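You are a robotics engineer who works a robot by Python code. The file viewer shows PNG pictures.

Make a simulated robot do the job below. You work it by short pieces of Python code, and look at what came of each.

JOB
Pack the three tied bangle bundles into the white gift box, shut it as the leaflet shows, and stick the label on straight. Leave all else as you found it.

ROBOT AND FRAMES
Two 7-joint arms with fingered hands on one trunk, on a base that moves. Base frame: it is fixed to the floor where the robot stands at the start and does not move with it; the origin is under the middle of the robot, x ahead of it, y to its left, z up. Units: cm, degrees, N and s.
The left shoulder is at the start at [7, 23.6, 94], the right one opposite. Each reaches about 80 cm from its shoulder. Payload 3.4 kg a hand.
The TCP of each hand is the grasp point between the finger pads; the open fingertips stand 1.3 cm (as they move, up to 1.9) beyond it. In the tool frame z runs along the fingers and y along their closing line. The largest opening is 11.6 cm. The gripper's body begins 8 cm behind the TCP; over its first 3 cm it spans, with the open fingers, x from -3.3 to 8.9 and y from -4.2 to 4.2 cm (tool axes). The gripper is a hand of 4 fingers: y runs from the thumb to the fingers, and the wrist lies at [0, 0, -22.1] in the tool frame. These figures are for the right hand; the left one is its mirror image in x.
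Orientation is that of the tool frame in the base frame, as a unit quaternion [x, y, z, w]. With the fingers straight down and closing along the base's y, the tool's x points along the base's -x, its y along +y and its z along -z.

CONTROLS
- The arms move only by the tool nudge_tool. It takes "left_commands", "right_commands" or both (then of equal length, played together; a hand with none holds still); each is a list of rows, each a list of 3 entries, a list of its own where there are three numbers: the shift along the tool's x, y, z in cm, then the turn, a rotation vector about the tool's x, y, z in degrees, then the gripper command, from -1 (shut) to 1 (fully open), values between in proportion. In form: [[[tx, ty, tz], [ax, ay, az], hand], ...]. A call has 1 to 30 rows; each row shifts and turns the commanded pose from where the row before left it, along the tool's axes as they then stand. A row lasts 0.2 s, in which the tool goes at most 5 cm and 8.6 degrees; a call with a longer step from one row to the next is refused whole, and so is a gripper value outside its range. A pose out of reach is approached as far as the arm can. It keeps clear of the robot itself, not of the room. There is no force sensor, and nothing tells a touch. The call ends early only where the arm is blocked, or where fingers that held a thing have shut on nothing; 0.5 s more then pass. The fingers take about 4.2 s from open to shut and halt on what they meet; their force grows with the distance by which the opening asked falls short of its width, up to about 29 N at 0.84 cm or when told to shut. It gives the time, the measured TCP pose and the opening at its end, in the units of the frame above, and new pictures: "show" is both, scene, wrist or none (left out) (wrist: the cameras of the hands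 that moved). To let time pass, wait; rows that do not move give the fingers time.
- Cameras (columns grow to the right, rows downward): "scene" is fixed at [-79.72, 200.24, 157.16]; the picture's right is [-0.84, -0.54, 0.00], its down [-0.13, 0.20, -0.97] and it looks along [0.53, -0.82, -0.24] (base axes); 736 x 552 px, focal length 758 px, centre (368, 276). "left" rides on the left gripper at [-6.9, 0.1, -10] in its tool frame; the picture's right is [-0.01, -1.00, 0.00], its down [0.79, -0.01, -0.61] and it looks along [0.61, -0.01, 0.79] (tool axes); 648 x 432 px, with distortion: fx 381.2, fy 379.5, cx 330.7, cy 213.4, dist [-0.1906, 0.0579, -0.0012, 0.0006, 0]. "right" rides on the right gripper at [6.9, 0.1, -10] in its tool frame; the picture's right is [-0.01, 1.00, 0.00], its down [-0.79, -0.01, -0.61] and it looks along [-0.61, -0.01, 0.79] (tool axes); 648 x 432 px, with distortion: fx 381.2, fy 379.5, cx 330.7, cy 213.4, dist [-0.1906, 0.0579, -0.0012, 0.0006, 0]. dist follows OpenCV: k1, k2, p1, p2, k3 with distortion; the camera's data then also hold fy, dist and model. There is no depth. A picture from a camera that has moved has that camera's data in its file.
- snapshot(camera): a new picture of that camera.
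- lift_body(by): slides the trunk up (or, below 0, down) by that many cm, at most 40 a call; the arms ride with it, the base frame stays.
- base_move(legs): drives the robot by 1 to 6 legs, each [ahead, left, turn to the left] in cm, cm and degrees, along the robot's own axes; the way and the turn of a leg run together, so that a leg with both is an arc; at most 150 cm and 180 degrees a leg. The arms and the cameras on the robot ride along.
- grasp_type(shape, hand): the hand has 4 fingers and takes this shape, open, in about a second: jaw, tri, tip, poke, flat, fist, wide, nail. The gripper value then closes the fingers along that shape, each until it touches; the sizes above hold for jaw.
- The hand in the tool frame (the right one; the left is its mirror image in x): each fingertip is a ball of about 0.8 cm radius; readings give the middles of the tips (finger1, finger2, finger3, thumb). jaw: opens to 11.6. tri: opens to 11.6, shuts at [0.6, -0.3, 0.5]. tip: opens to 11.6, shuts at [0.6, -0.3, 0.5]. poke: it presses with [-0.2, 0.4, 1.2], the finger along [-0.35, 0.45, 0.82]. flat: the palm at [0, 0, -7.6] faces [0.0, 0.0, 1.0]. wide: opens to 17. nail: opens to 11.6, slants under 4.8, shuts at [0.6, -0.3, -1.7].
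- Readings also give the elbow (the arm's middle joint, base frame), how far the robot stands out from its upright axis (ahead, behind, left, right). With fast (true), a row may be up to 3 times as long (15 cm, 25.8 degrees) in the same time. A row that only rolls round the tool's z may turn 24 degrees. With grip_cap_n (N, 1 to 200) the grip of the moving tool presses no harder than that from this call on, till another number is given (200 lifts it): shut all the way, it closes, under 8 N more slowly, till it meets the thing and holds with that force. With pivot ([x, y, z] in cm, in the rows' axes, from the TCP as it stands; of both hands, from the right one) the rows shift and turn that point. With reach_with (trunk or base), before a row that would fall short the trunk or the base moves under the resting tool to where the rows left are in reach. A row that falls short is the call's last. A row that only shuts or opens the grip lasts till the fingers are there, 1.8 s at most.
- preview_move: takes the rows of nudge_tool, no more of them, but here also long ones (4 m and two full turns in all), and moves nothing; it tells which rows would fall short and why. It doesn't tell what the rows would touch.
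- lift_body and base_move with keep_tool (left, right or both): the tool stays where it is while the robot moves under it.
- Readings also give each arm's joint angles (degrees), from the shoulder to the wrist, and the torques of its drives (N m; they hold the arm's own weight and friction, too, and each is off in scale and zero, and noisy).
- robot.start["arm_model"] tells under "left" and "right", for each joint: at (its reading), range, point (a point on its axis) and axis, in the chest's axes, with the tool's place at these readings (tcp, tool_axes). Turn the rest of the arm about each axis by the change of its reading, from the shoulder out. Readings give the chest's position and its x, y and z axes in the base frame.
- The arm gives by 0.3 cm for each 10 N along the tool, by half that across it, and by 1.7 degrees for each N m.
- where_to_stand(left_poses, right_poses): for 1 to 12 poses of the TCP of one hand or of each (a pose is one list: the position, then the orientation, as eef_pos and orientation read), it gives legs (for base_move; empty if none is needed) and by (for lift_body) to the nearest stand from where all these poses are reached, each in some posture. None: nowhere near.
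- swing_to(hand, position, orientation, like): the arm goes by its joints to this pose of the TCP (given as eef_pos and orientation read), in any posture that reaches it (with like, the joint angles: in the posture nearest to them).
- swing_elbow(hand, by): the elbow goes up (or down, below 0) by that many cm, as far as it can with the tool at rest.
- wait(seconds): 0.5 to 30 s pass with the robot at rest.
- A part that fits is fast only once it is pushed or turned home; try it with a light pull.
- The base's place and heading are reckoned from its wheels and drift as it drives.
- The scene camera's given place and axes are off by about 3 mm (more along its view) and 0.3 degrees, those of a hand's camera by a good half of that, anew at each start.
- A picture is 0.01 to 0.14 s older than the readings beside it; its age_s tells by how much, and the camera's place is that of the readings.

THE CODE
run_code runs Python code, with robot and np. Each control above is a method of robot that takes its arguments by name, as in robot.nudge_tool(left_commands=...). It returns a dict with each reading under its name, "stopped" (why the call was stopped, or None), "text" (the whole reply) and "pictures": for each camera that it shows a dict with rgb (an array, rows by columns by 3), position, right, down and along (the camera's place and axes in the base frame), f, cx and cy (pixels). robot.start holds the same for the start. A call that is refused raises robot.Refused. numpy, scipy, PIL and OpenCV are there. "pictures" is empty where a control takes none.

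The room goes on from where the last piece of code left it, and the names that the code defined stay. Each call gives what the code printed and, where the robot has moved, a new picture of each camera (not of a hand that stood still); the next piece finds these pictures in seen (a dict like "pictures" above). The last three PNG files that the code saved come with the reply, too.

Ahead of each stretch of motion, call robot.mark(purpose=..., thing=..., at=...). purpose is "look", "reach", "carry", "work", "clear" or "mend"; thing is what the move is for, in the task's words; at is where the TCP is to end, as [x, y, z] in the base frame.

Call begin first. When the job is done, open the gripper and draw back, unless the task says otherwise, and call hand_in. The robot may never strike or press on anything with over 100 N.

Request:
begin()

```text
The code runs in /workdir/runs/start0.
time_s: 0.0
left_eef_pos: [46.33, -0.88, 92.72]
left_orientation: [0.001, 1.0, 0.001, 0.0]
left_opening: 11.58
left_shape: jaw
left_fingertips: [[-1.9, 6.62, 0.54], [1.9, 6.56, 0.54], [1.9, -6.6, 0.53], [-1.92, -6.61, 0.6]]
left_joint angles: [104.5, 5.9, -69.5, 70.3, -83.0, 115.1, -21.4]
left_joint torques: [13.3, 1.6, 4.8, -0.23, -0.01, -0.08, -0.01]
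left_elbow: [33.36, 23.82, 102.09]
right_eef_pos: [37.69, -30.01, 93.7]
right_orientation: [0.0, 1.0, 0.001, -0.001]
right_opening: 11.59
right_shape: jaw
right_fingertips: [[1.89, 6.62, 0.51], [-1.92, 6.6, 0.45], [-1.9, -6.59, 0.5], [1.85, -6.63, 0.41]]
right_joint angles: [127.8, 68.0, -92.4, 109.6, -64.1, 115.3, 137.2]
right_joint torques: [7.29, -5.39, 5.96, -1.67, 0.0, 0.07, 0.1]
right_elbow: [17.13, -47.79, 101.93]
trunk travel left (down, up): [-44.7, 49.3]
robot x, y, heading: [-0.0, -0.27, 0.0]
stands out: [55.8, 26.3, 30.8, 54.6]
chest position: [0.32, -0.19, 94.04]
chest axes: [[1.0, 0.0, -0.0026], [0.0, 1.0, 0.0013], [0.0026, -0.0013, 1.0]]
at 0 s; pictures: scene, right, left
```

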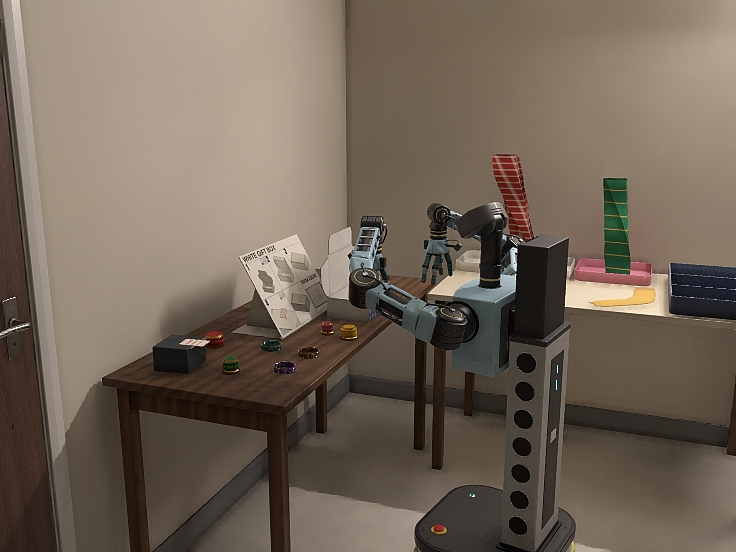

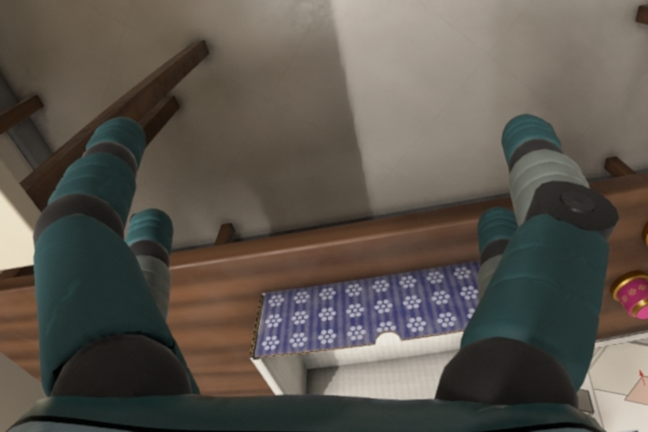

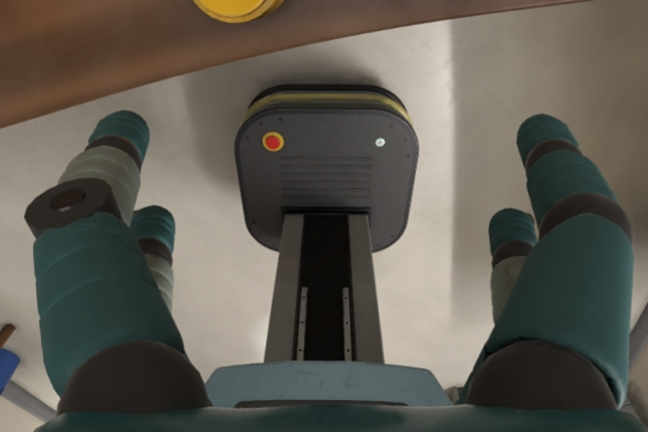

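```python
import numpy as np, cv2
from PIL import Image
s=robot.start
print(s.keys())
for k,p in s['pictures'].items():
    print(k,{a:(b if a!='rgb' else b.shape) for a,b in p.items()})
print(s['arm_model'])
im=s['pictures']['scene']['rgb']
Image.fromarray(im[200:420,90:440]).resize((1400,880),Image.LANCZOS).save('a.png')
Image.fromarray(im[225:345,225:385]).resize((1280,960),Image.BICUBIC).save('b.png')
```

```text
dict_keys(['stopped', 'text', 'time_s', 'left_eef_pos', 'left_orientation', 'left_opening', 'left_shape', 'left_fingertips', 'left_joint angles', 'left_joint torques', 'left_elbow', 'right_eef_pos', 'right_orientation', 'right_opening', 'right_shape', 'right_fingertips', 'right_joint angles', 'right_joint torques', 'right_elbow', 'trunk travel left (down, up)', 'robot x, y, heading', 'stands out', 'chest position', 'chest axes', 'pictures', 'arm_model'])
scene {'position': array([-79.72, 200.24, 157.16]), 'right': array([-0.8414, -0.5404,  0.    ]), 'down': array([-0.1282,  0.1996, -0.9715]), 'along': array([ 0.525 , -0.8174, -0.2372]), 'f': 758.3, 'cx': 368.0, 'cy': 276.0, 'age_s': 0.055, 'rgb': (552, 736, 3)}
right {'position': array([ 30.8 , -30.02, 103.65]), 'right': array([0.0091, 1.    , 0.001 ]), 'down': array([ 0.7956, -0.0078,  0.6058]), 'along': array([ 0.6058, -0.0048, -0.7956]), 'f': 381.2, 'cx': 330.7, 'cy': 213.4, 'fy': 379.5, 'dist': array([-0.1906,  0.0579, -0.0012,  0.0006,  0.    ]), 'model': 'radial', 'age_s': 0.027, 'rgb': (432, 648, 3)}
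left {'position': array([ 53.2 ,  -0.8 , 102.94]), 'right': array([ 9.4e-03, -1.0e+00, -8.0e-04]), 'down': array([-0.7949, -0.008 ,  0.6066]), 'along': array([-0.6066, -0.0051, -0.795 ]), 'f': 381.2, 'cx': 330.7, 'cy': 213.4, 'fy': 379.5, 'dist': array([-0.1906,  0.0579, -0.0012,  0.0006,  0.    ]), 'model': 'radial', 'age_s': 0.034, 'rgb': (432, 648, 3)}
{'left': {'at': [104.49, 5.86, -69.51, 70.28, -83.0, 115.13, -21.4], 'range': [[-66.0, 170.0], [-23.0, 147.0], [-147.0, 147.0], [2.0, 144.0], [-164.0, 164.0], [-115.0, 115.0], [-172.0, 172.0]], 'point': [[6.75, 17.04, 0.01], [6.75, 23.73, 0.0], [14.65, 24.57, 2.06], [33.09, 23.86, 7.91], [38.87, 16.86, 12.39], [45.65, -0.52, 21.21], [45.68, -0.53, 15.71]], 'axis': [[0.0, -1.0, 0.0013], [-0.2527, 0.0012, 0.9675], [-0.9625, -0.1024, -0.2512], [0.2713, -0.3494, -0.8969], [-0.3286, 0.8422, -0.4274], [0.931, 0.365, 0.0035], [-0.0044, 0.0016, 1.0]], 'slides': [False, False, False, False, False, False, False], 'tcp': [45.75, -0.56, -0.93], 'tool_axes': [[-1.0, -0.0002, -0.0044], [-0.0002, 1.0, -0.0016], [0.0044, -0.0016, -1.0]]}, 'right': {'at': [127.84, 67.98, -92.39, 109.56, -64.12, 115.25, 137.15], 'range': [[-66.0, 170.0], [-23.0, 147.0], [-147.0, 147.0], [2.0, 144.0], [-164.0, 164.0], [-115.0, 115.0], [-172.0, 172.0]], 'point': [[6.75, -16.8, 0.05], [6.75, -23.49, 0.06], [9.18, -31.09, 1.96], [17.0, -47.76, 7.94], [24.48, -43.45, 13.24], [37.13, -29.75, 22.08], [37.16, -29.76, 16.58]], 'axis': [[0.0, -1.0, 0.0013], [0.6155, -0.001, -0.7882], [0.2955, -0.9268, 0.2319], [-0.5845, 0.0167, 0.8112], [0.6132, 0.6639, 0.4281], [-0.7332, 0.68, -0.0043], [0.0043, -0.0017, -1.0]], 'slides': [False, False, False, False, False, False, False], 'tcp': [37.23, -29.79, -0.07], 'tool_axes': [[-1.0, -0.0001, -0.0043], [-0.0001, 1.0, -0.0017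], [0.0043, -0.0017, -1.0]]}}
at 0 s; pictures: a.png, b.png
```

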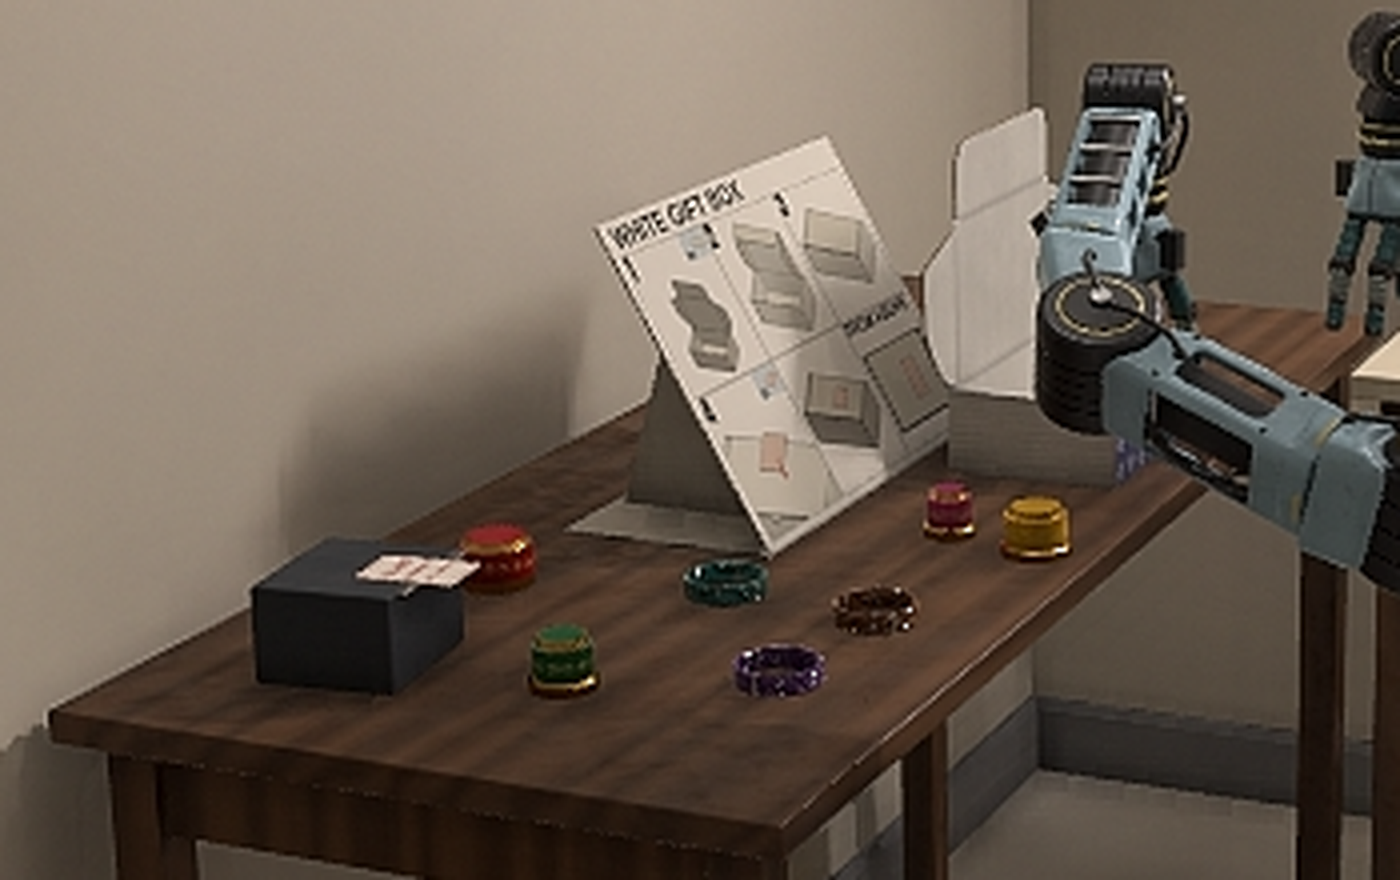

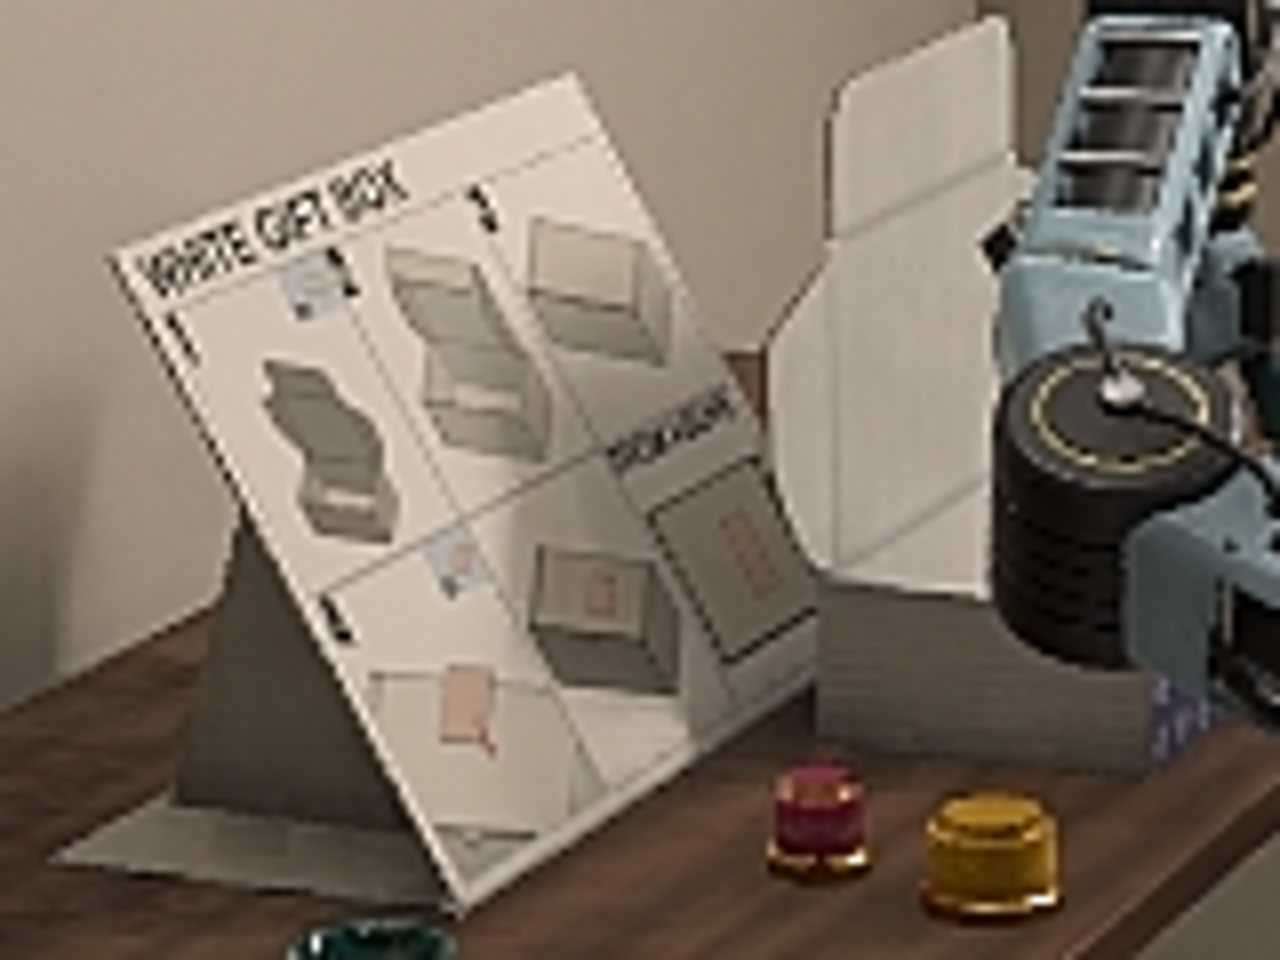

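```python
from scipy.spatial.transform import Rotation as Rot, Slerp
np.set_printoptions(precision=2,suppress=True,linewidth=160)
def K_(p):
    return np.array([[p['f'],0,p['cx']],[0,p.get('fy',p['f']),p['cy']],[0,0,1.]])
def Rc(p):
    M=np.array([p['right'],p['down'],p['along']]).T
    u,s_,v=np.linalg.svd(M); return u@v
def ray(p,uv):
    d=p.get('dist',None)
    if d is None: n=np.array([(uv[0]-p['cx'])/p['f'],(uv[1]-p['cy'])/p['f']])
    else:
        n=cv2.undistortPointsIter(np.array([[uv]],float),K_(p),np.array(d,float),None,None,(3,100,1e-9))[0,0]
    r=Rc(p)@np.array([n[0],n[1],1.]); return np.array(p['position'],float),r/np.linalg.norm(r)
def onz(p,uv,z):
    o,r=ray(p,uv); return o+r*(z-o[2])/r[2]
def onplane(p,uv,P0,n):
    o,r=ray(p,uv); return o+r*np.dot(np.array(P0)-o,n)/np.dot(r,n)
def proj(p,X):
    X=np.atleast_2d(np.array(X,float)); Y=(X-p['position'])@Rc(p)
    d=np.array(p.get('dist',np.zeros(5)),float)
    uv,_=cv2.projectPoints(Y,np.zeros(3),np.zeros(3),K_(p),d); return uv[:,0].squeeze()
def tri(*obs):
    A=np.zeros((3,3));b=np.zeros(3);L=[]
    for p,uv in obs:
        o,r=ray(p,uv);M=np.eye(3)-np.outer(r,r);A+=M;b+=M@o;L.append((o,M))
    X=np.linalg.solve(A,b); return X,[round(float(np.linalg.norm(M@(X-o))),2) for o,M in L]
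def crop(p,box,scale,name,grid=True,rot=False):
    im=p['rgb'] if isinstance(p,dict) else p
    x0,y0,x1,y1=box
    c=cv2.resize(np.ascontiguousarray(im[y0:y1,x0:x1]),None,fx=scale,fy=scale,interpolation=cv2.INTER_CUBIC)
    if grid:
        st=10 if scale>=6 else (20 if scale>=3 else 50)
        for x in range((x0//st+1)*st,x1,st):
            X=int((x-x0+.5)*scale); cv2.line(c,(X,0),(X,8),(255,255,0),1); cv2.putText(c,str(x),(X-12,20),0,.4,(255,255,0),1)
            for y in range((y0//st+1)*st,y1,st):
                cv2.circle(c,(X,int((y-y0+.5)*scale)),1,(0,255,255),-1)
        for y in range((y0//st+1)*st,y1,st):
            Y=int((y-y0+.5)*scale); cv2.line(c,(0,Y),(8,Y),(255,255,0),1); cv2.putText(c,str(y),(10,Y+4),0,.4,(255,255,0),1)
    Image.fromarray(c).save(name)
P0=s['pictures']; S0,R0,L0=P0['scene'],P0['right'],P0['left']
crop(R0,(230,220,648,432),3,'a.png')
crop(S0,(300,215,440,350),8,'b.png')
crop(S0,(90,310,330,425),6,'c.png')
print(tri((S0,(327.5,322.5)),(R0,(644,305))))
```

```text
(array([61.73,  4.19, 81.54]), [0.83, 0.83])
at 0 s; pictures: a.png, b.png, c.png
```

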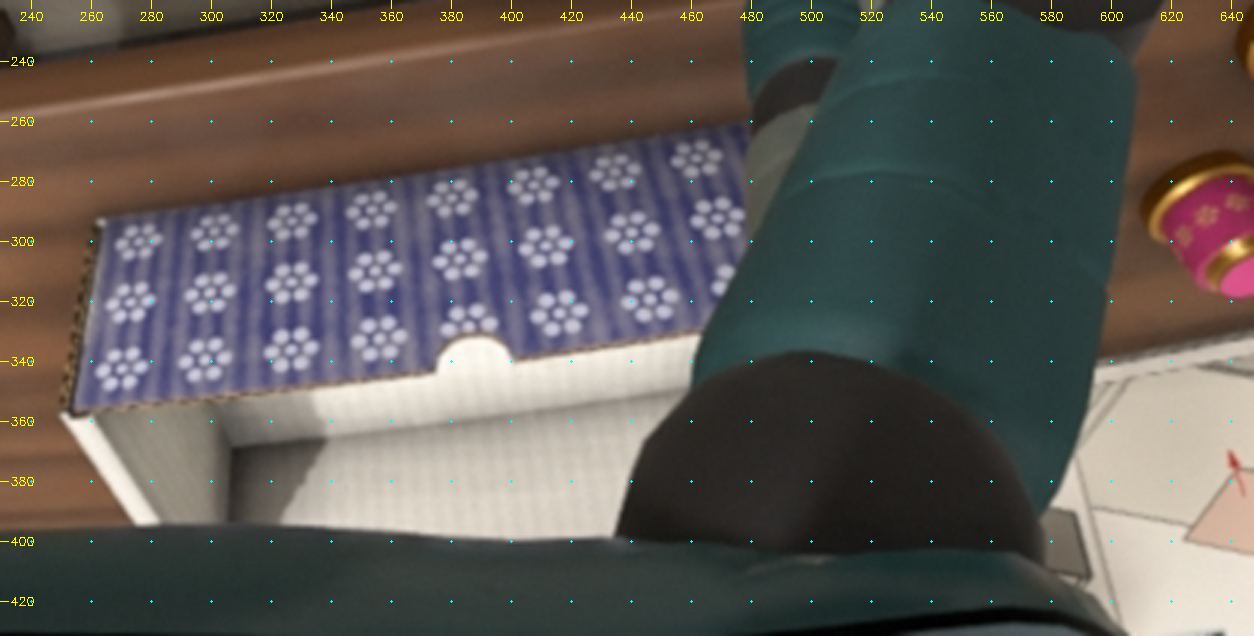

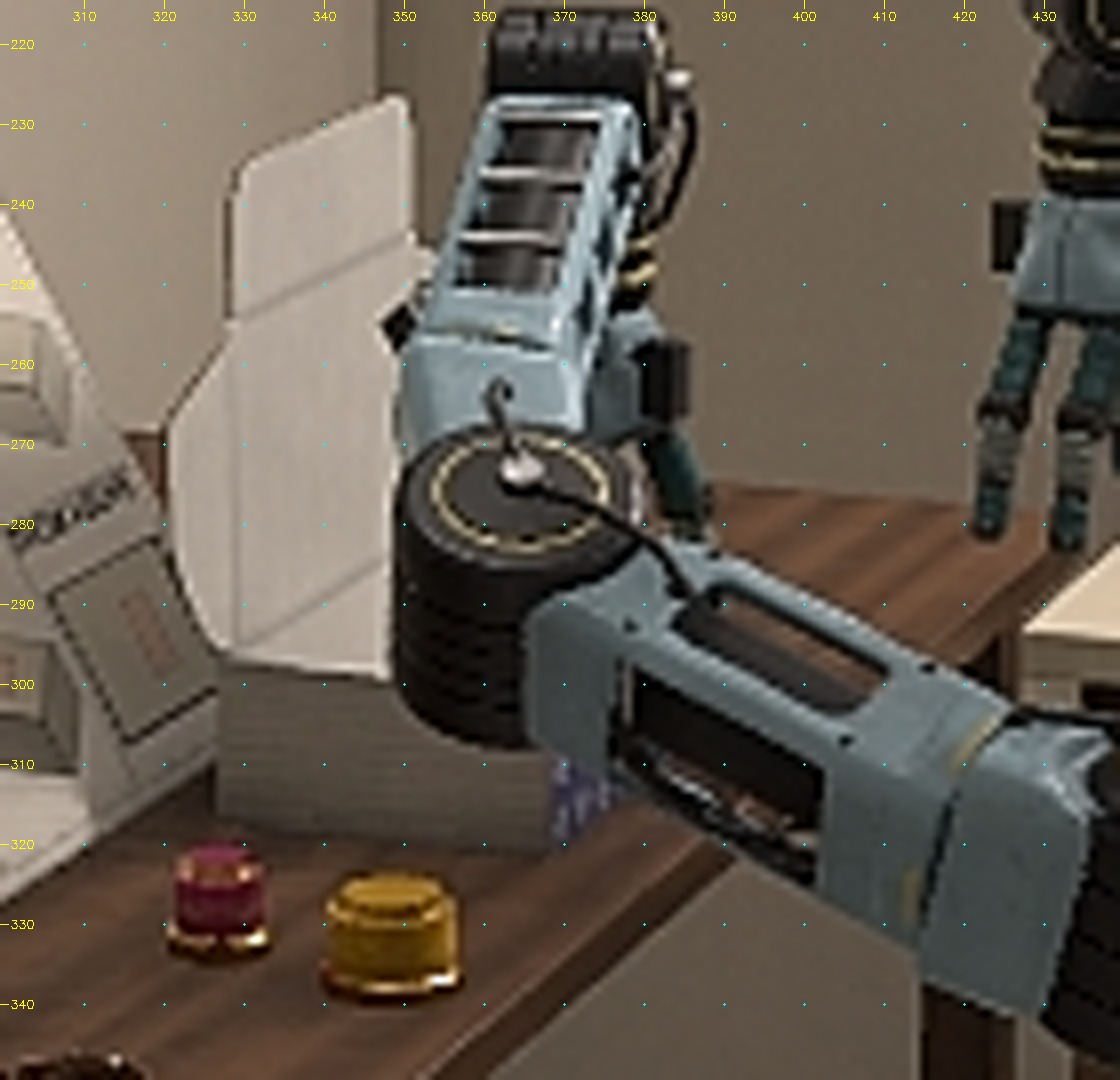

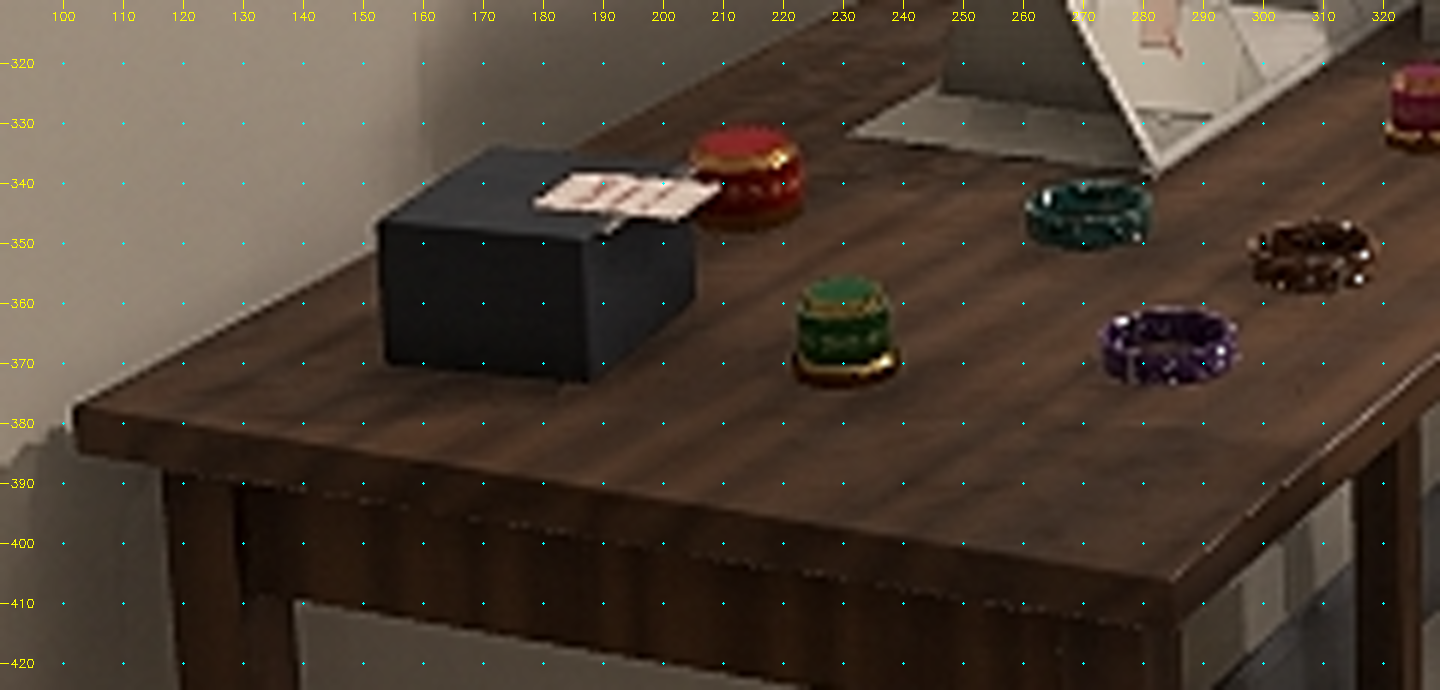

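```python
for z in [72,74,75,76,77,78,80]:
    a=[onz(S0,u,z)[:2] for u in [(285,406),(352,348.5),(102,377.5)]]
    b=[onz(L0,u,z)[:2] for u in [(0,127),(300,44),(590,0)]]
    c=[onz(R0,u,z)[:2] for u in [(240,256),(460,224)]]
    print(z,*a,'|',*b,'|',*c)
    print('   yellow',onz(S0,(348.5,336.5),z),'pink',onz(S0,(326.8,332),z),onz(R0,(634,290),z),'box', onz(S0,(368.5,321.5),z),onz(S0,(326.5,317),z),onz(R0,(263,293),z),onz(R0,(478,261),z))
```

```text
72 [45.8  47.53] [57.14 -2.78] [106.49  60.85] | [40.   31.83] [46.34  1.57] [ 50.99 -21.2 ] | [ 61.03 -40.77] [ 56.51 -16.12]
   yellow [ 65.43 -12.87  72.  ] pink [ 74.98 -12.91  72.  ] [69.36 13.42 72.  ] box [ 69.2  -31.98  72.  ] [ 86.09 -28.15  72.  ] [ 67.53 -38.89  72.  ] [ 62.27 -12.66  72.  ]
74 [42.85 51.11] [53.93  1.99] [102.11  64.12] | [40.85 29.72] [46.79  1.42] [ 51.13 -19.88] | [ 59.12 -40.09] [ 54.88 -17.  ]
   yellow [62.02 -7.87 74.  ] pink [71.35 -7.91 74.  ] [66.93 10.68 74.  ] box [ 65.7  -26.52  74.  ] [ 82.19 -22.79  74.  ] [ 65.21 -38.33  74.  ] [ 60.28 -13.76  74.  ]
75 [41.38 52.91] [52.32  4.38] [99.93 65.76] | [41.28 28.66] [47.01  1.34] [ 51.2  -19.22] | [ 58.16 -39.75] [ 54.07 -17.43]
   yellow [60.31 -5.37 75.  ] pink [69.53 -5.4  75.  ] [65.71  9.3  75.  ] box [ 63.96 -23.8   75.  ] [ 80.24 -20.1   75.  ] [ 64.05 -38.05  75.  ] [ 59.29 -14.3   75.  ]
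76 [39.91 54.7 ] [50.71  6.76] [97.74 67.39] | [41.7  27.61] [47.23  1.27] [ 51.27 -18.56] | [ 57.21 -39.41] [ 53.26 -17.87]
   yellow [58.61 -2.86 76.  ] pink [67.72 -2.9  76.  ] [64.49  7.93 76.  ] box [ 62.21 -21.07  76.  ] [ 78.3  -17.42  76.  ] [ 62.89 -37.77  76.  ] [ 58.3  -14.85  76.  ]
77 [38.43 56.49] [49.11  9.14] [95.55 69.03] | [42.13 26.55] [47.45  1.19] [ 51.34 -17.9 ] | [ 56.25 -39.07] [ 52.44 -18.31]
   yellow [56.9  -0.36 77.  ] pink [65.9 -0.4 77. ] [63.27  6.56 77.  ] box [ 60.46 -18.34  77.  ] [ 76.35 -14.74  77.  ] [ 61.73 -37.49  77.  ] [ 57.3 -15.4  77. ]
78 [36.96 58.29] [47.5  11.53] [93.37 70.67] | [42.56 25.5 ] [47.67  1.11] [ 51.41 -17.24] | [ 55.3  -38.74] [ 51.63 -18.75]
   yellow [55.2   2.14 78.  ] pink [64.08  2.1  78.  ] [62.05  5.19 78.  ] box [ 58.71 -15.62  78.  ] [ 74.4  -12.06  78.  ] [ 60.57 -37.21  78.  ] [ 56.31 -15.95  78.  ]
80 [34.01 61.87] [44.28 16.29] [88.99 73.94] | [43.41 23.39] [48.12  0.96] [ 51.56 -15.93] | [ 53.39 -38.06] [ 50.01 -19.63]
   yellow [51.79  7.15 80.  ] pink [60.45  7.11 80.  ] [59.62  2.44 80.  ] box [ 55.21 -10.16  80.  ] [70.51 -6.69 80.  ] [ 58.24 -36.65  80.  ] [ 54.32 -17.05  80.  ]
at 0 s; pictures: none, as the robot has not moved
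```

```python
ZT=78.6
def vert(p,uv,xy):
    o,r=ray(p,uv); t=np.dot(np.array(xy[:2])-o[:2],r[:2])/np.dot(r[:2],r[:2]); return o+r*t
for n,u,h in [('teal',(271,345),1.2),('brown',(308,352),1.2),('purple',(284.5,367),1.2),('green',(230.5,371),0),('red',(214,344),0),('pink',(326.8,332),0),('yellow',(348.5,336.5),0),
  ('blk1',(188,373),0),('blk2',(154,370),0),('blk3',(205,358.5),0),('leafL',(282,339),0),('leafR',(326,311.5),0),('standL',(231,332),0)]:
    print(n,onz(S0,u,ZT+h))
b=onz(S0,(188,373),ZT); print('blk top',vert(S0,(187.5,349),b))
zt=vert(S0,(187.5,349),b)[2]
for u in [(178.5,343.5),(185,338),(210,340),(203,346.5)]: print('label',onz(S0,u,zt))
b=onz(S0,(326.5,317),ZT)
for u in [(326.5,296.5),(328.5,254),(329,235)]: print('box back left',vert(S0,u,b))
b=onz(R0,(263,293),ZT); print(b,vert(R0,(253,358),b))
crop(S0,(230,228,335,345),9,'a.png',grid=False)
```

```text
teal [67.81 26.77 79.8 ]
brown [54.09 25.75 79.8 ]
purple [51.97 39.76 79.8 ]
green [65.07 48.25 78.6 ]
red [86.05 33.16 78.6 ]
pink [62.99  3.61 78.6 ]
yellow [54.18  3.64 78.6 ]
blk1 [74.22 56.02 78.6 ]
blk2 [84.27 59.62 78.6 ]
blk3 [78.8  44.56 78.6 ]
leafL [70.96 17.5  78.6 ]
leafR [ 77.46 -16.    78.6 ]
standL [90.02 20.97 78.6 ]
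blk top [74.04 55.83 85.83]
label [79.8  53.78 85.83]
label [81.93 49.16 85.83]
label [74.36 46.5  85.83]
label [71.89 51.87 85.83]
box back left [ 73.16 -10.51  86.19]
box back left [ 72.43 -11.03 101.61]
box back left [ 72.22 -11.18 108.38]
[ 59.87 -37.04  78.6 ] [ 59.89 -36.97  86.06]
at 0 s; pictures: a.png
```

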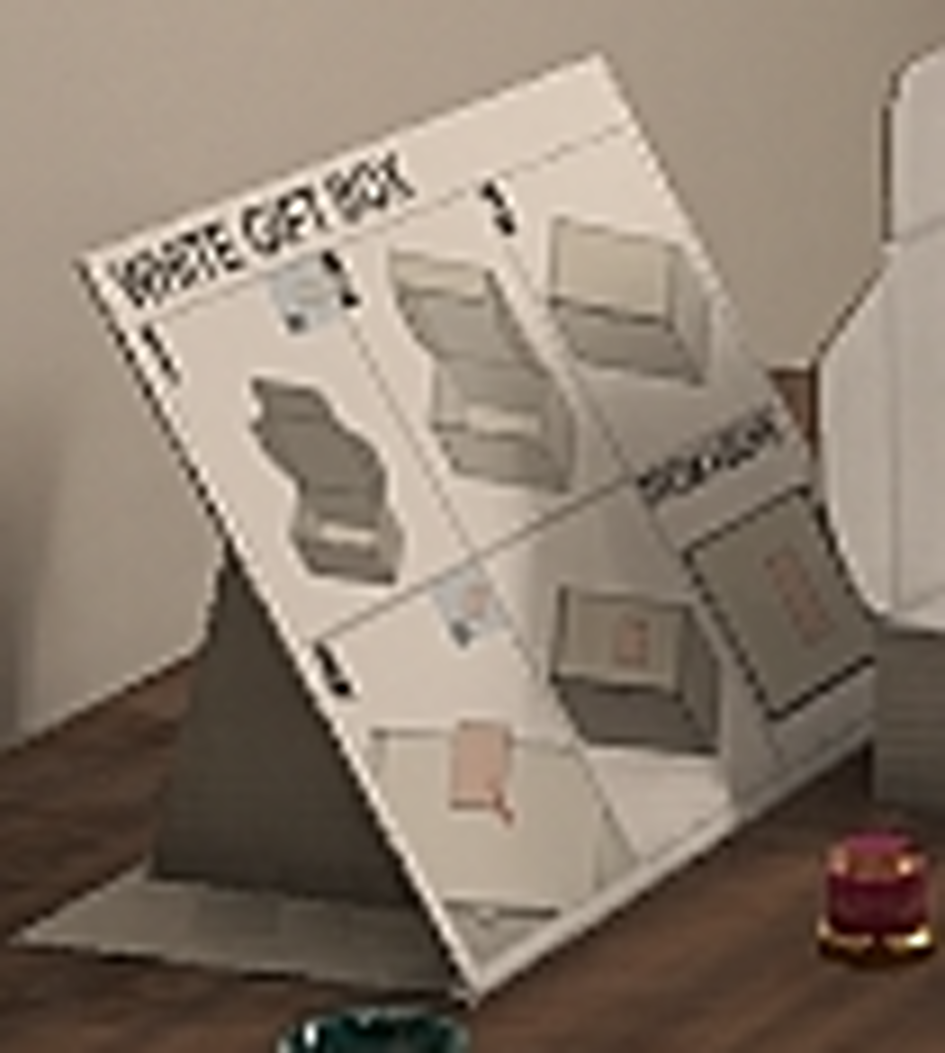

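```python
from scipy.optimize import least_squares
AM=s['arm_model']
def fk(hand,q):
    m=AM[hand]; R=np.eye(3); t=np.zeros(3); pts=[]
    for i in range(7):
        a=np.array(m['axis'][i]);a=a/np.linalg.norm(a);p=np.array(m['point'][i])
        pts.append(R@p+t)
        Ri=Rot.from_rotvec(a*np.radians(q[i]-m['at'][i])).as_matrix()
        t=R@(p-Ri@p)+t; R=R@Ri
    return R@np.array(m['tcp'])+t, R@np.array(m['tool_axes']).T, np.array(pts)
def chest(x,y,h,z):
    R=Rot.from_euler('z',h,degrees=True).as_matrix(); return np.array([x,y,z])+R@[.32,0,0],R
def ik(hand,pos,Rm,ch,q0,w=0.01):
    c,R=ch; pl=R.T@(np.array(pos)-c); Rl=R.T@Rm
    rg=np.array(AM[hand]['range']); q0=np.clip(q0,rg[:,0]+.1,rg[:,1]-.1)
    def f(q):
        p,Rr,_=fk(hand,q)
        return np.r_[p-pl,Rot.from_matrix(Rr@Rl.T).as_rotvec()*30,w*(q-q0)*.3]
    r=least_squares(f,q0,bounds=(rg[:,0],rg[:,1]),max_nfev=60)
    p,Rr,pts=fk(hand,r.x)
    return r.x,np.linalg.norm(r.fun[:6]),(pts@R.T+c)
def frame(z,y):
    z=np.array(z,float);z/=np.linalg.norm(z);y=np.array(y,float);y-=z*(y@z);y/=np.linalg.norm(y);return np.array([np.cross(y,z),y,z]).T
def down(yaw): # closing line (tool y) heading, deg
    return frame([0,0,-1],[np.cos(np.radians(yaw)),np.sin(np.radians(yaw)),0])
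qL=np.array(s['left_joint angles']);qR=np.array(s['right_joint angles'])
for zc in [110,120]:
  ch=chest(22,-25,12.7,zc)
  for yaw in [12.7,102.7,192.7,282.7]:
    print('zc',zc,'yaw',yaw,'cam side',-down(yaw)[:,0])
    for P in [(67.8,26.8,80.5),(54,25.8,80.5),(52,39.8,80.5),(68,-30,81),(68,-30,93),(64,-18,93)]:
        best=min((ik('left',P,down(yaw),ch,np.r_[70,30,-60,60,-70,80,j7]) for j7 in (-100,0,100)),key=lambda r:r[1])
        print('   ',P,best[0].round(),round(best[1],2),best[2][3].round())
```

```text
zc 110 yaw 12.7 cam side [ 0.22 -0.98 -0.  ]
    (67.8, 26.8, 80.5) [  74.   51.  -78.   63.  -99.   86. -169.] 0.0 [ 38.  23. 105.]
    (54, 25.8, 80.5) [  60.   82.  -70.  102.  -96.   81. -159.] 0.0 [ 24.  27. 107.]
    (52, 39.8, 80.5) [  33.   74.  -31.   74. -103.   89.  172.] 0.03 [ 25.  27. 104.]
    (68, -30, 81) [  80.  -17.  -91.   55.  -98.   86. -107.] 0.0 [ 50.  -5. 106.]
    (68, -30, 93) [  93.  -17.  -83.   56.  -91.   97. -107.] 0.0 [ 51.  -5. 112.]
    (64, -18, 93) [  89.   12.  -80.   92.  -91.  100. -100.] 0.0 [ 50.   8. 110.]
zc 110 yaw 102.7 cam side [0.98 0.22 0.  ]
    (67.8, 26.8, 80.5) [  73.   51.  -75.   63. -100.   87.  -79.] 0.0 [ 38.  23. 105.]
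    (54, 25.8, 80.5) [ 60.  82. -71. 102. -96.  81. -69.] 0.0 [ 24.  27. 108.]
    (52, 39.8, 80.5) [ 61.  80. -69.  74. -93.  81. -97.] 0.0 [ 25.  27. 107.]
    (68, -30, 81) [ 80. -17. -92.  55. -98.  86. -17.] 0.0 [ 50.  -5. 106.]
    (68, -30, 93) [ 93. -17. -83.  56. -91.  97. -17.] 0.0 [ 51.  -5. 112.]
    (64, -18, 93) [ 89.  12. -80.  92. -91. 100. -10.] 0.0 [ 50.   8. 110.]
zc 110 yaw 192.7 cam side [-0.22  0.98 -0.  ]
    (67.8, 26.8, 80.5) [  73.   51.  -75.   63. -100.   86.   11.] 0.0 [ 38.  23. 105.]
    (54, 25.8, 80.5) [ 60.  82. -71. 102. -96.  81.  21.] 0.0 [ 24.  27. 108.]
    (52, 39.8, 80.5) [ 61.  80. -69.  74. -93.  81.  -7.] 0.0 [ 25.  27. 107.]
    (68, -30, 81) [  78.  -17.  -89.   55. -101.   87.   72.] 0.0 [ 50.  -5. 105.]
    (68, -30, 93) [ 93. -17. -83.  56. -91.  97.  73.] 0.0 [ 51.  -5. 112.]
    (64, -18, 93) [ 89.  12. -80.  92. -91. 100.  80.] 0.0 [ 50.   8. 110.]
zc 110 yaw 282.7 cam side [-0.98 -0.22 -0.  ]
    (67.8, 26.8, 80.5) [  73.   51.  -76.   63. -100.   86.  101.] 0.0 [ 38.  23. 105.]
    (54, 25.8, 80.5) [ 60.  82. -70. 102. -96.  81. 111.] 0.0 [ 24.  27. 107.]
    (52, 39.8, 80.5) [ 61.  80. -69.  74. -93.  81.  83.] 0.0 [ 25.  27. 107.]
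    (68, -30, 81) [  79.  -17.  -89.   55. -101.   87.  162.] 0.0 [ 50.  -5. 105.]
    (68, -30, 93) [ 93. -17. -83.  56. -91.  97. 163.] 0.0 [ 51.  -5. 112.]
    (64, -18, 93) [ 89.  12. -80.  92. -91. 100. 170.] 0.0 [ 50.   8. 110.]
zc 120 yaw 12.7 cam side [ 0.22 -0.98 -0.  ]
    (67.8, 26.8, 80.5) [  72.   45.  -94.   52.  -91.   69. -172.] 0.31 [ 40.  21. 113.]
    (54, 25.8, 80.5) [  53.   75.  -78.   94. -101.   68. -160.] 0.0 [ 26.  27. 115.]
    (52, 39.8, 80.5) [ 53.  72. -74.  64. -91.  68. 170.] 0.0 [ 27.  26. 114.]
    (68, -30, 81) [  69.  -22.  -97.   42. -104.   76. -113.] 0.0 [ 49.  -8. 111.]
    (68, -30, 93) [  82.  -17.  -90.   56.  -97.   88. -107.] 0.0 [ 51.  -5. 117.]
    (64, -18, 93) [  80.   13.  -87.   92. -100.   91. -101.] 0.0 [ 49.   9. 115.]
zc 120 yaw 102.7 cam side [0.98 0.22 0.  ]
    (67.8, 26.8, 80.5) [  65.   44.  -79.   51. -100.   74.  -84.] 0.0 [ 39.  21. 111.]
    (54, 25.8, 80.5) [  54.   75.  -78.   94. -101.   68.  -70.] 0.0 [ 26.  27. 115.]
    (52, 39.8, 80.5) [  53.   72.  -74.   64.  -91.   68. -100.] 0.0 [ 27.  26. 114.]
    (68, -30, 81) [  67.  -22.  -94.   42. -108.   78.  -24.] 0.0 [ 48.  -8. 110.]
    (68, -30, 93) [ 82. -17. -90.  56. -97.  88. -17.] 0.0 [ 51.  -5. 117.]
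    (64, -18, 93) [  80.   13.  -88.   92. -100.   90.  -11.] 0.0 [ 49.   9. 115.]
zc 120 yaw 192.7 cam side [-0.22  0.98 -0.  ]
    (67.8, 26.8, 80.5) [  65.   44.  -79.   51. -100.   74.    6.] 0.0 [ 39.  21. 111.]
    (54, 25.8, 80.5) [  54.   75.  -78.   94. -101.   68.   20.] 0.0 [ 26.  27. 115.]
    (52, 39.8, 80.5) [ 53.  72. -74.  64. -91.  68. -10.] 0.0 [ 27.  26. 114.]
    (68, -30, 81) [  67.  -22.  -94.   42. -108.   78.   66.] 0.0 [ 48.  -8. 110.]
    (68, -30, 93) [  81.  -17.  -88.   56. -100.   89.   73.] 0.0 [ 50.  -5. 116.]
    (64, -18, 93) [ 80.  13. -88.  92. -99.  90.  79.] 0.0 [ 49.   9. 116.]
zc 120 yaw 282.7 cam side [-0.98 -0.22 -0.  ]
    (67.8, 26.8, 80.5) [ 65.  44. -79.  51. -99.  74.  96.] 0.0 [ 39.  21. 112.]
    (54, 25.8, 80.5) [  52.   75.  -76.   94. -102.   68.  110.] 0.0 [ 26.  27. 115.]
    (52, 39.8, 80.5) [ 53.  72. -74.  64. -91.  68.  80.] 0.0 [ 27.  26. 114.]
    (68, -30, 81) [  68.  -22.  -95.   42. -107.   77.  156.] 0.0 [ 48.  -8. 111.]
    (68, -30, 93) [ 81. -17. -88.  56. -99.  89. 163.] 0.0 [ 50.  -5. 116.]
    (64, -18, 93) [  76.   12.  -84.   92. -103.   94.  168.] 0.0 [ 49.   9. 114.]
at 0 s; pictures: none, as the robot has not moved
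```

```python
ST=dict(s); GR={'left':1.0,'right':1.0}; LOG=[]
def upd(r):
    global ST
    for k,v in r.items():
        if k!='pictures': ST[k]=v
    LOG.append(r)
    if r.get('stopped'): print('STOPPED:',r['stopped'])
    return r
def pose(h): return np.array(ST[h+'_eef_pos'],float),Rot.from_quat(ST[h+'_orientation']).as_matrix()
def g_of(op): return float(np.clip(op/11.6*2-1,-1,1))
def dense(p0,R0_,wps,n=60):
    P=[p0];Q=[R0_]
    for p,R in wps:
        p=np.array(p,float);a,A=P[-1],Q[-1];R=A if R is None else R
        rv=Rot.from_matrix(A.T@R).as_rotvec()
        for t in np.linspace(0,1,n+1)[1:]:
            P.append(a+(p-a)*t);Q.append(A@Rot.from_rotvec(rv*t).as_matrix())
    return np.array(P),np.array(Q)
def cost(P,Q,step,ang):
    d=np.linalg.norm(np.diff(P,axis=0),axis=1)/step
    a=np.degrees(Rot.from_matrix(np.einsum('nji,njk->nik',Q[:-1],Q[1:])).magnitude())/ang
    return np.r_[0,np.cumsum(np.maximum(np.maximum(d,a),1e-9))]
def resample(P,Q,c,n):
    t=np.clip(np.linspace(0,c[-1],n+1)[1:],0,c[-1])
    Pn=np.array([np.interp(t,c,P[:,k]) for k in range(3)]).T
    Qn=Slerp(c,Rot.from_matrix(Q))(t).as_matrix()
    return list(zip(Pn,Qn))
def path(start,wps,step=4.0,ang=8.0,n=None):
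    P,Q=dense(start[0],start[1],wps);c=cost(P,Q,step,ang)
    return resample(P,Q,c,n or max(1,int(np.ceil(c[-1]-1e-6))))
def torows(start,seq,g):
    p,R=start;rows=[]
    gs=g if hasattr(g,'__len__') else [g]*len(seq)
    for (pn,Rn),gg in zip(seq,gs):
        rows.append([(R.T@(np.array(pn)-p)).round(4).tolist(),np.degrees(Rot.from_matrix(R.T@Rn).as_rotvec()).round(4).tolist(),float(gg)]);p,R=np.array(pn),Rn
    return rows
def rep(h):
    p,R=pose(h);print(h,'pos',p,'z',R[:,2],'y',R[:,1],'open',ST[h+'_opening'],'q',ST[h+'_joint angles'],'elb',ST[h+'_elbow'])
def play(seqs,gs=None,show='wrist',preview=False,**kw):
    gs=gs or {}
    rows={h:torows(pose(h),q,gs.get(h,GR[h])) for h,q in seqs.items()}
    n=len(next(iter(rows.values())))
    if preview:
        r=robot.preview_move(**{h+'_commands':v[:30] for h,v in rows.items()});print(n,'rows;',r['text']);return r
    for i in range(0,n,30):
        r=upd(robot.nudge_tool(**{h+'_commands':v[i:i+30] for h,v in rows.items()},show=show,**kw))
        for h,v in rows.items(): GR[h]=v[i:i+30][-1][2]
        if r['stopped']: break
    for h in seqs:
        rep(h);print('   err',pose(h)[0]-seqs[h][-1][0],round(np.degrees(Rot.from_matrix(pose(h)[1].T@seqs[h][-1][1]).magnitude()),2),'rows',n,'t',ST['time_s'])
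    return r
def go(h,wps,g=None,step=4.0,ang=8.0,**kw):
    return play({h:path(pose(h),wps,step,ang)},{} if g is None else {h:g},**kw)
def snap(c):
    return robot.snapshot(camera=c)['pictures'][c]
robot.mark(purpose='reach',thing='bangle bundles',at=[46,-1,111])
r=upd(robot.lift_body(by=18)); rep('left');rep('right');print(ST['chest position'])
R1=snap('right');L1=snap('left');S1=snap('scene')
Image.fromarray(L1['rgb']).save('a.png')
tl=np.radians(21)
Rl=Rot.from_euler('z',-4,degrees=True).as_matrix()@frame([np.sin(tl),0,-np.cos(tl)],[0,-1,0])
W=[((48,2,109.5),Rot.from_euler('y',-10,degrees=True).as_matrix()@down(178)),((50,5,108),Rl)]
go('left',W,preview=True)
```

```text
left pos [ 46.33  -0.83 110.71] z [ 0.  0. -1.] y [0. 1. 0.] open 11.58 q [104.4, 6.0, -69.7, 70.6, -82.9, 114.9, -21.3] elb [33.46, 23.61, 119.99]
right pos [ 37.74 -30.01 111.55] z [-0.  0. -1.] y [0. 1. 0.] open 11.59 q [127.9, 68.2, -92.8, 109.8, -64.1, 115.0, 137.1] elb [17.34, -47.88, 119.97]
[0.38, -0.2, 112.11]
23 rows; every row is in reach
left fingertips at the last pose, as now bent (base frame): [[47.8, -1.3, 107.0], [51.3, -1.6, 108.4], [52.2, 11.6, 108.4], [48.7, 11.8, 107.0]]
at 3 s; pictures: scene, right, left, a.png
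```

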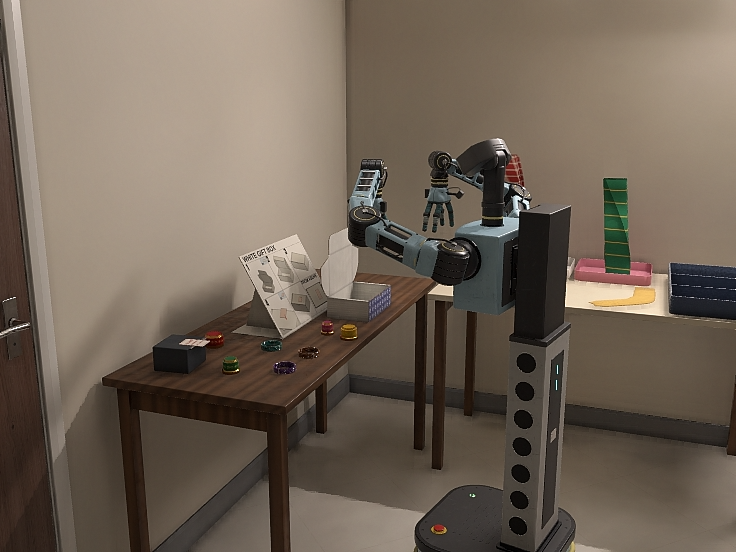

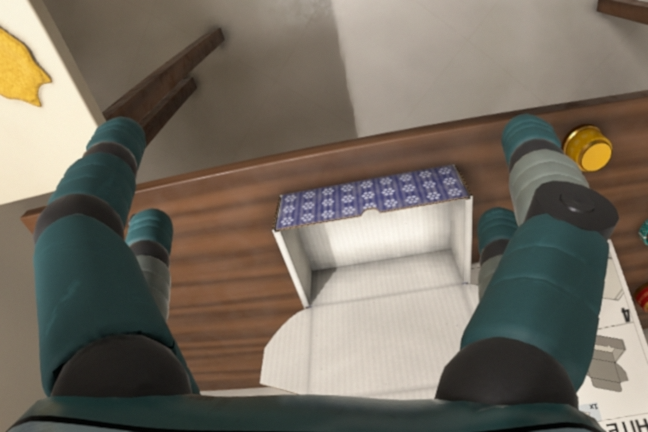

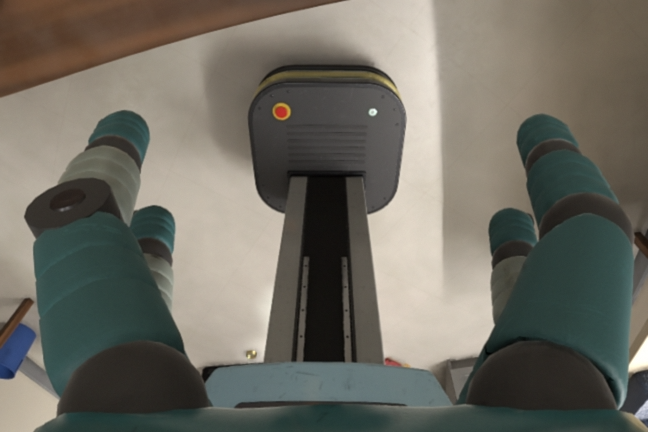

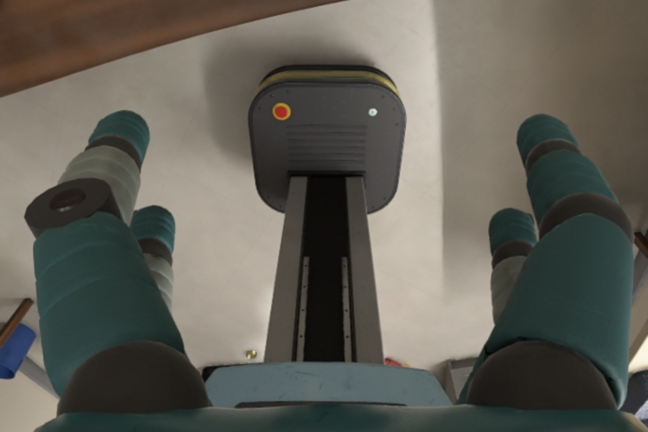

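```python
robot.mark(purpose='look',thing='leaflet',at=[50,5,108])
r=go('left',W)
L2=snap('left')
Image.fromarray(L2['rgb'][::-1,::-1][40:380,120:520]).resize((1400,1190),Image.BICUBIC).save('a.png')
crop(R1,(240,150,500,410),5,'b.png')
crop(S1,(310,220,410,330),10,'c.png')
```

```text
left pos [ 49.93   5.01 108.08] z [ 0.36 -0.02 -0.93] y [-0.07 -1.    0.  ] open 11.58 q [123.9, 26.1, -99.1, 97.2, -78.6, 83.9, 156.1] elb [28.79, 33.28, 126.04]
   err [-0.07  0.01  0.08] 0.35 rows 23 t 7.7
at 8 s; pictures: scene, left, a.png, b.png, c.png
```

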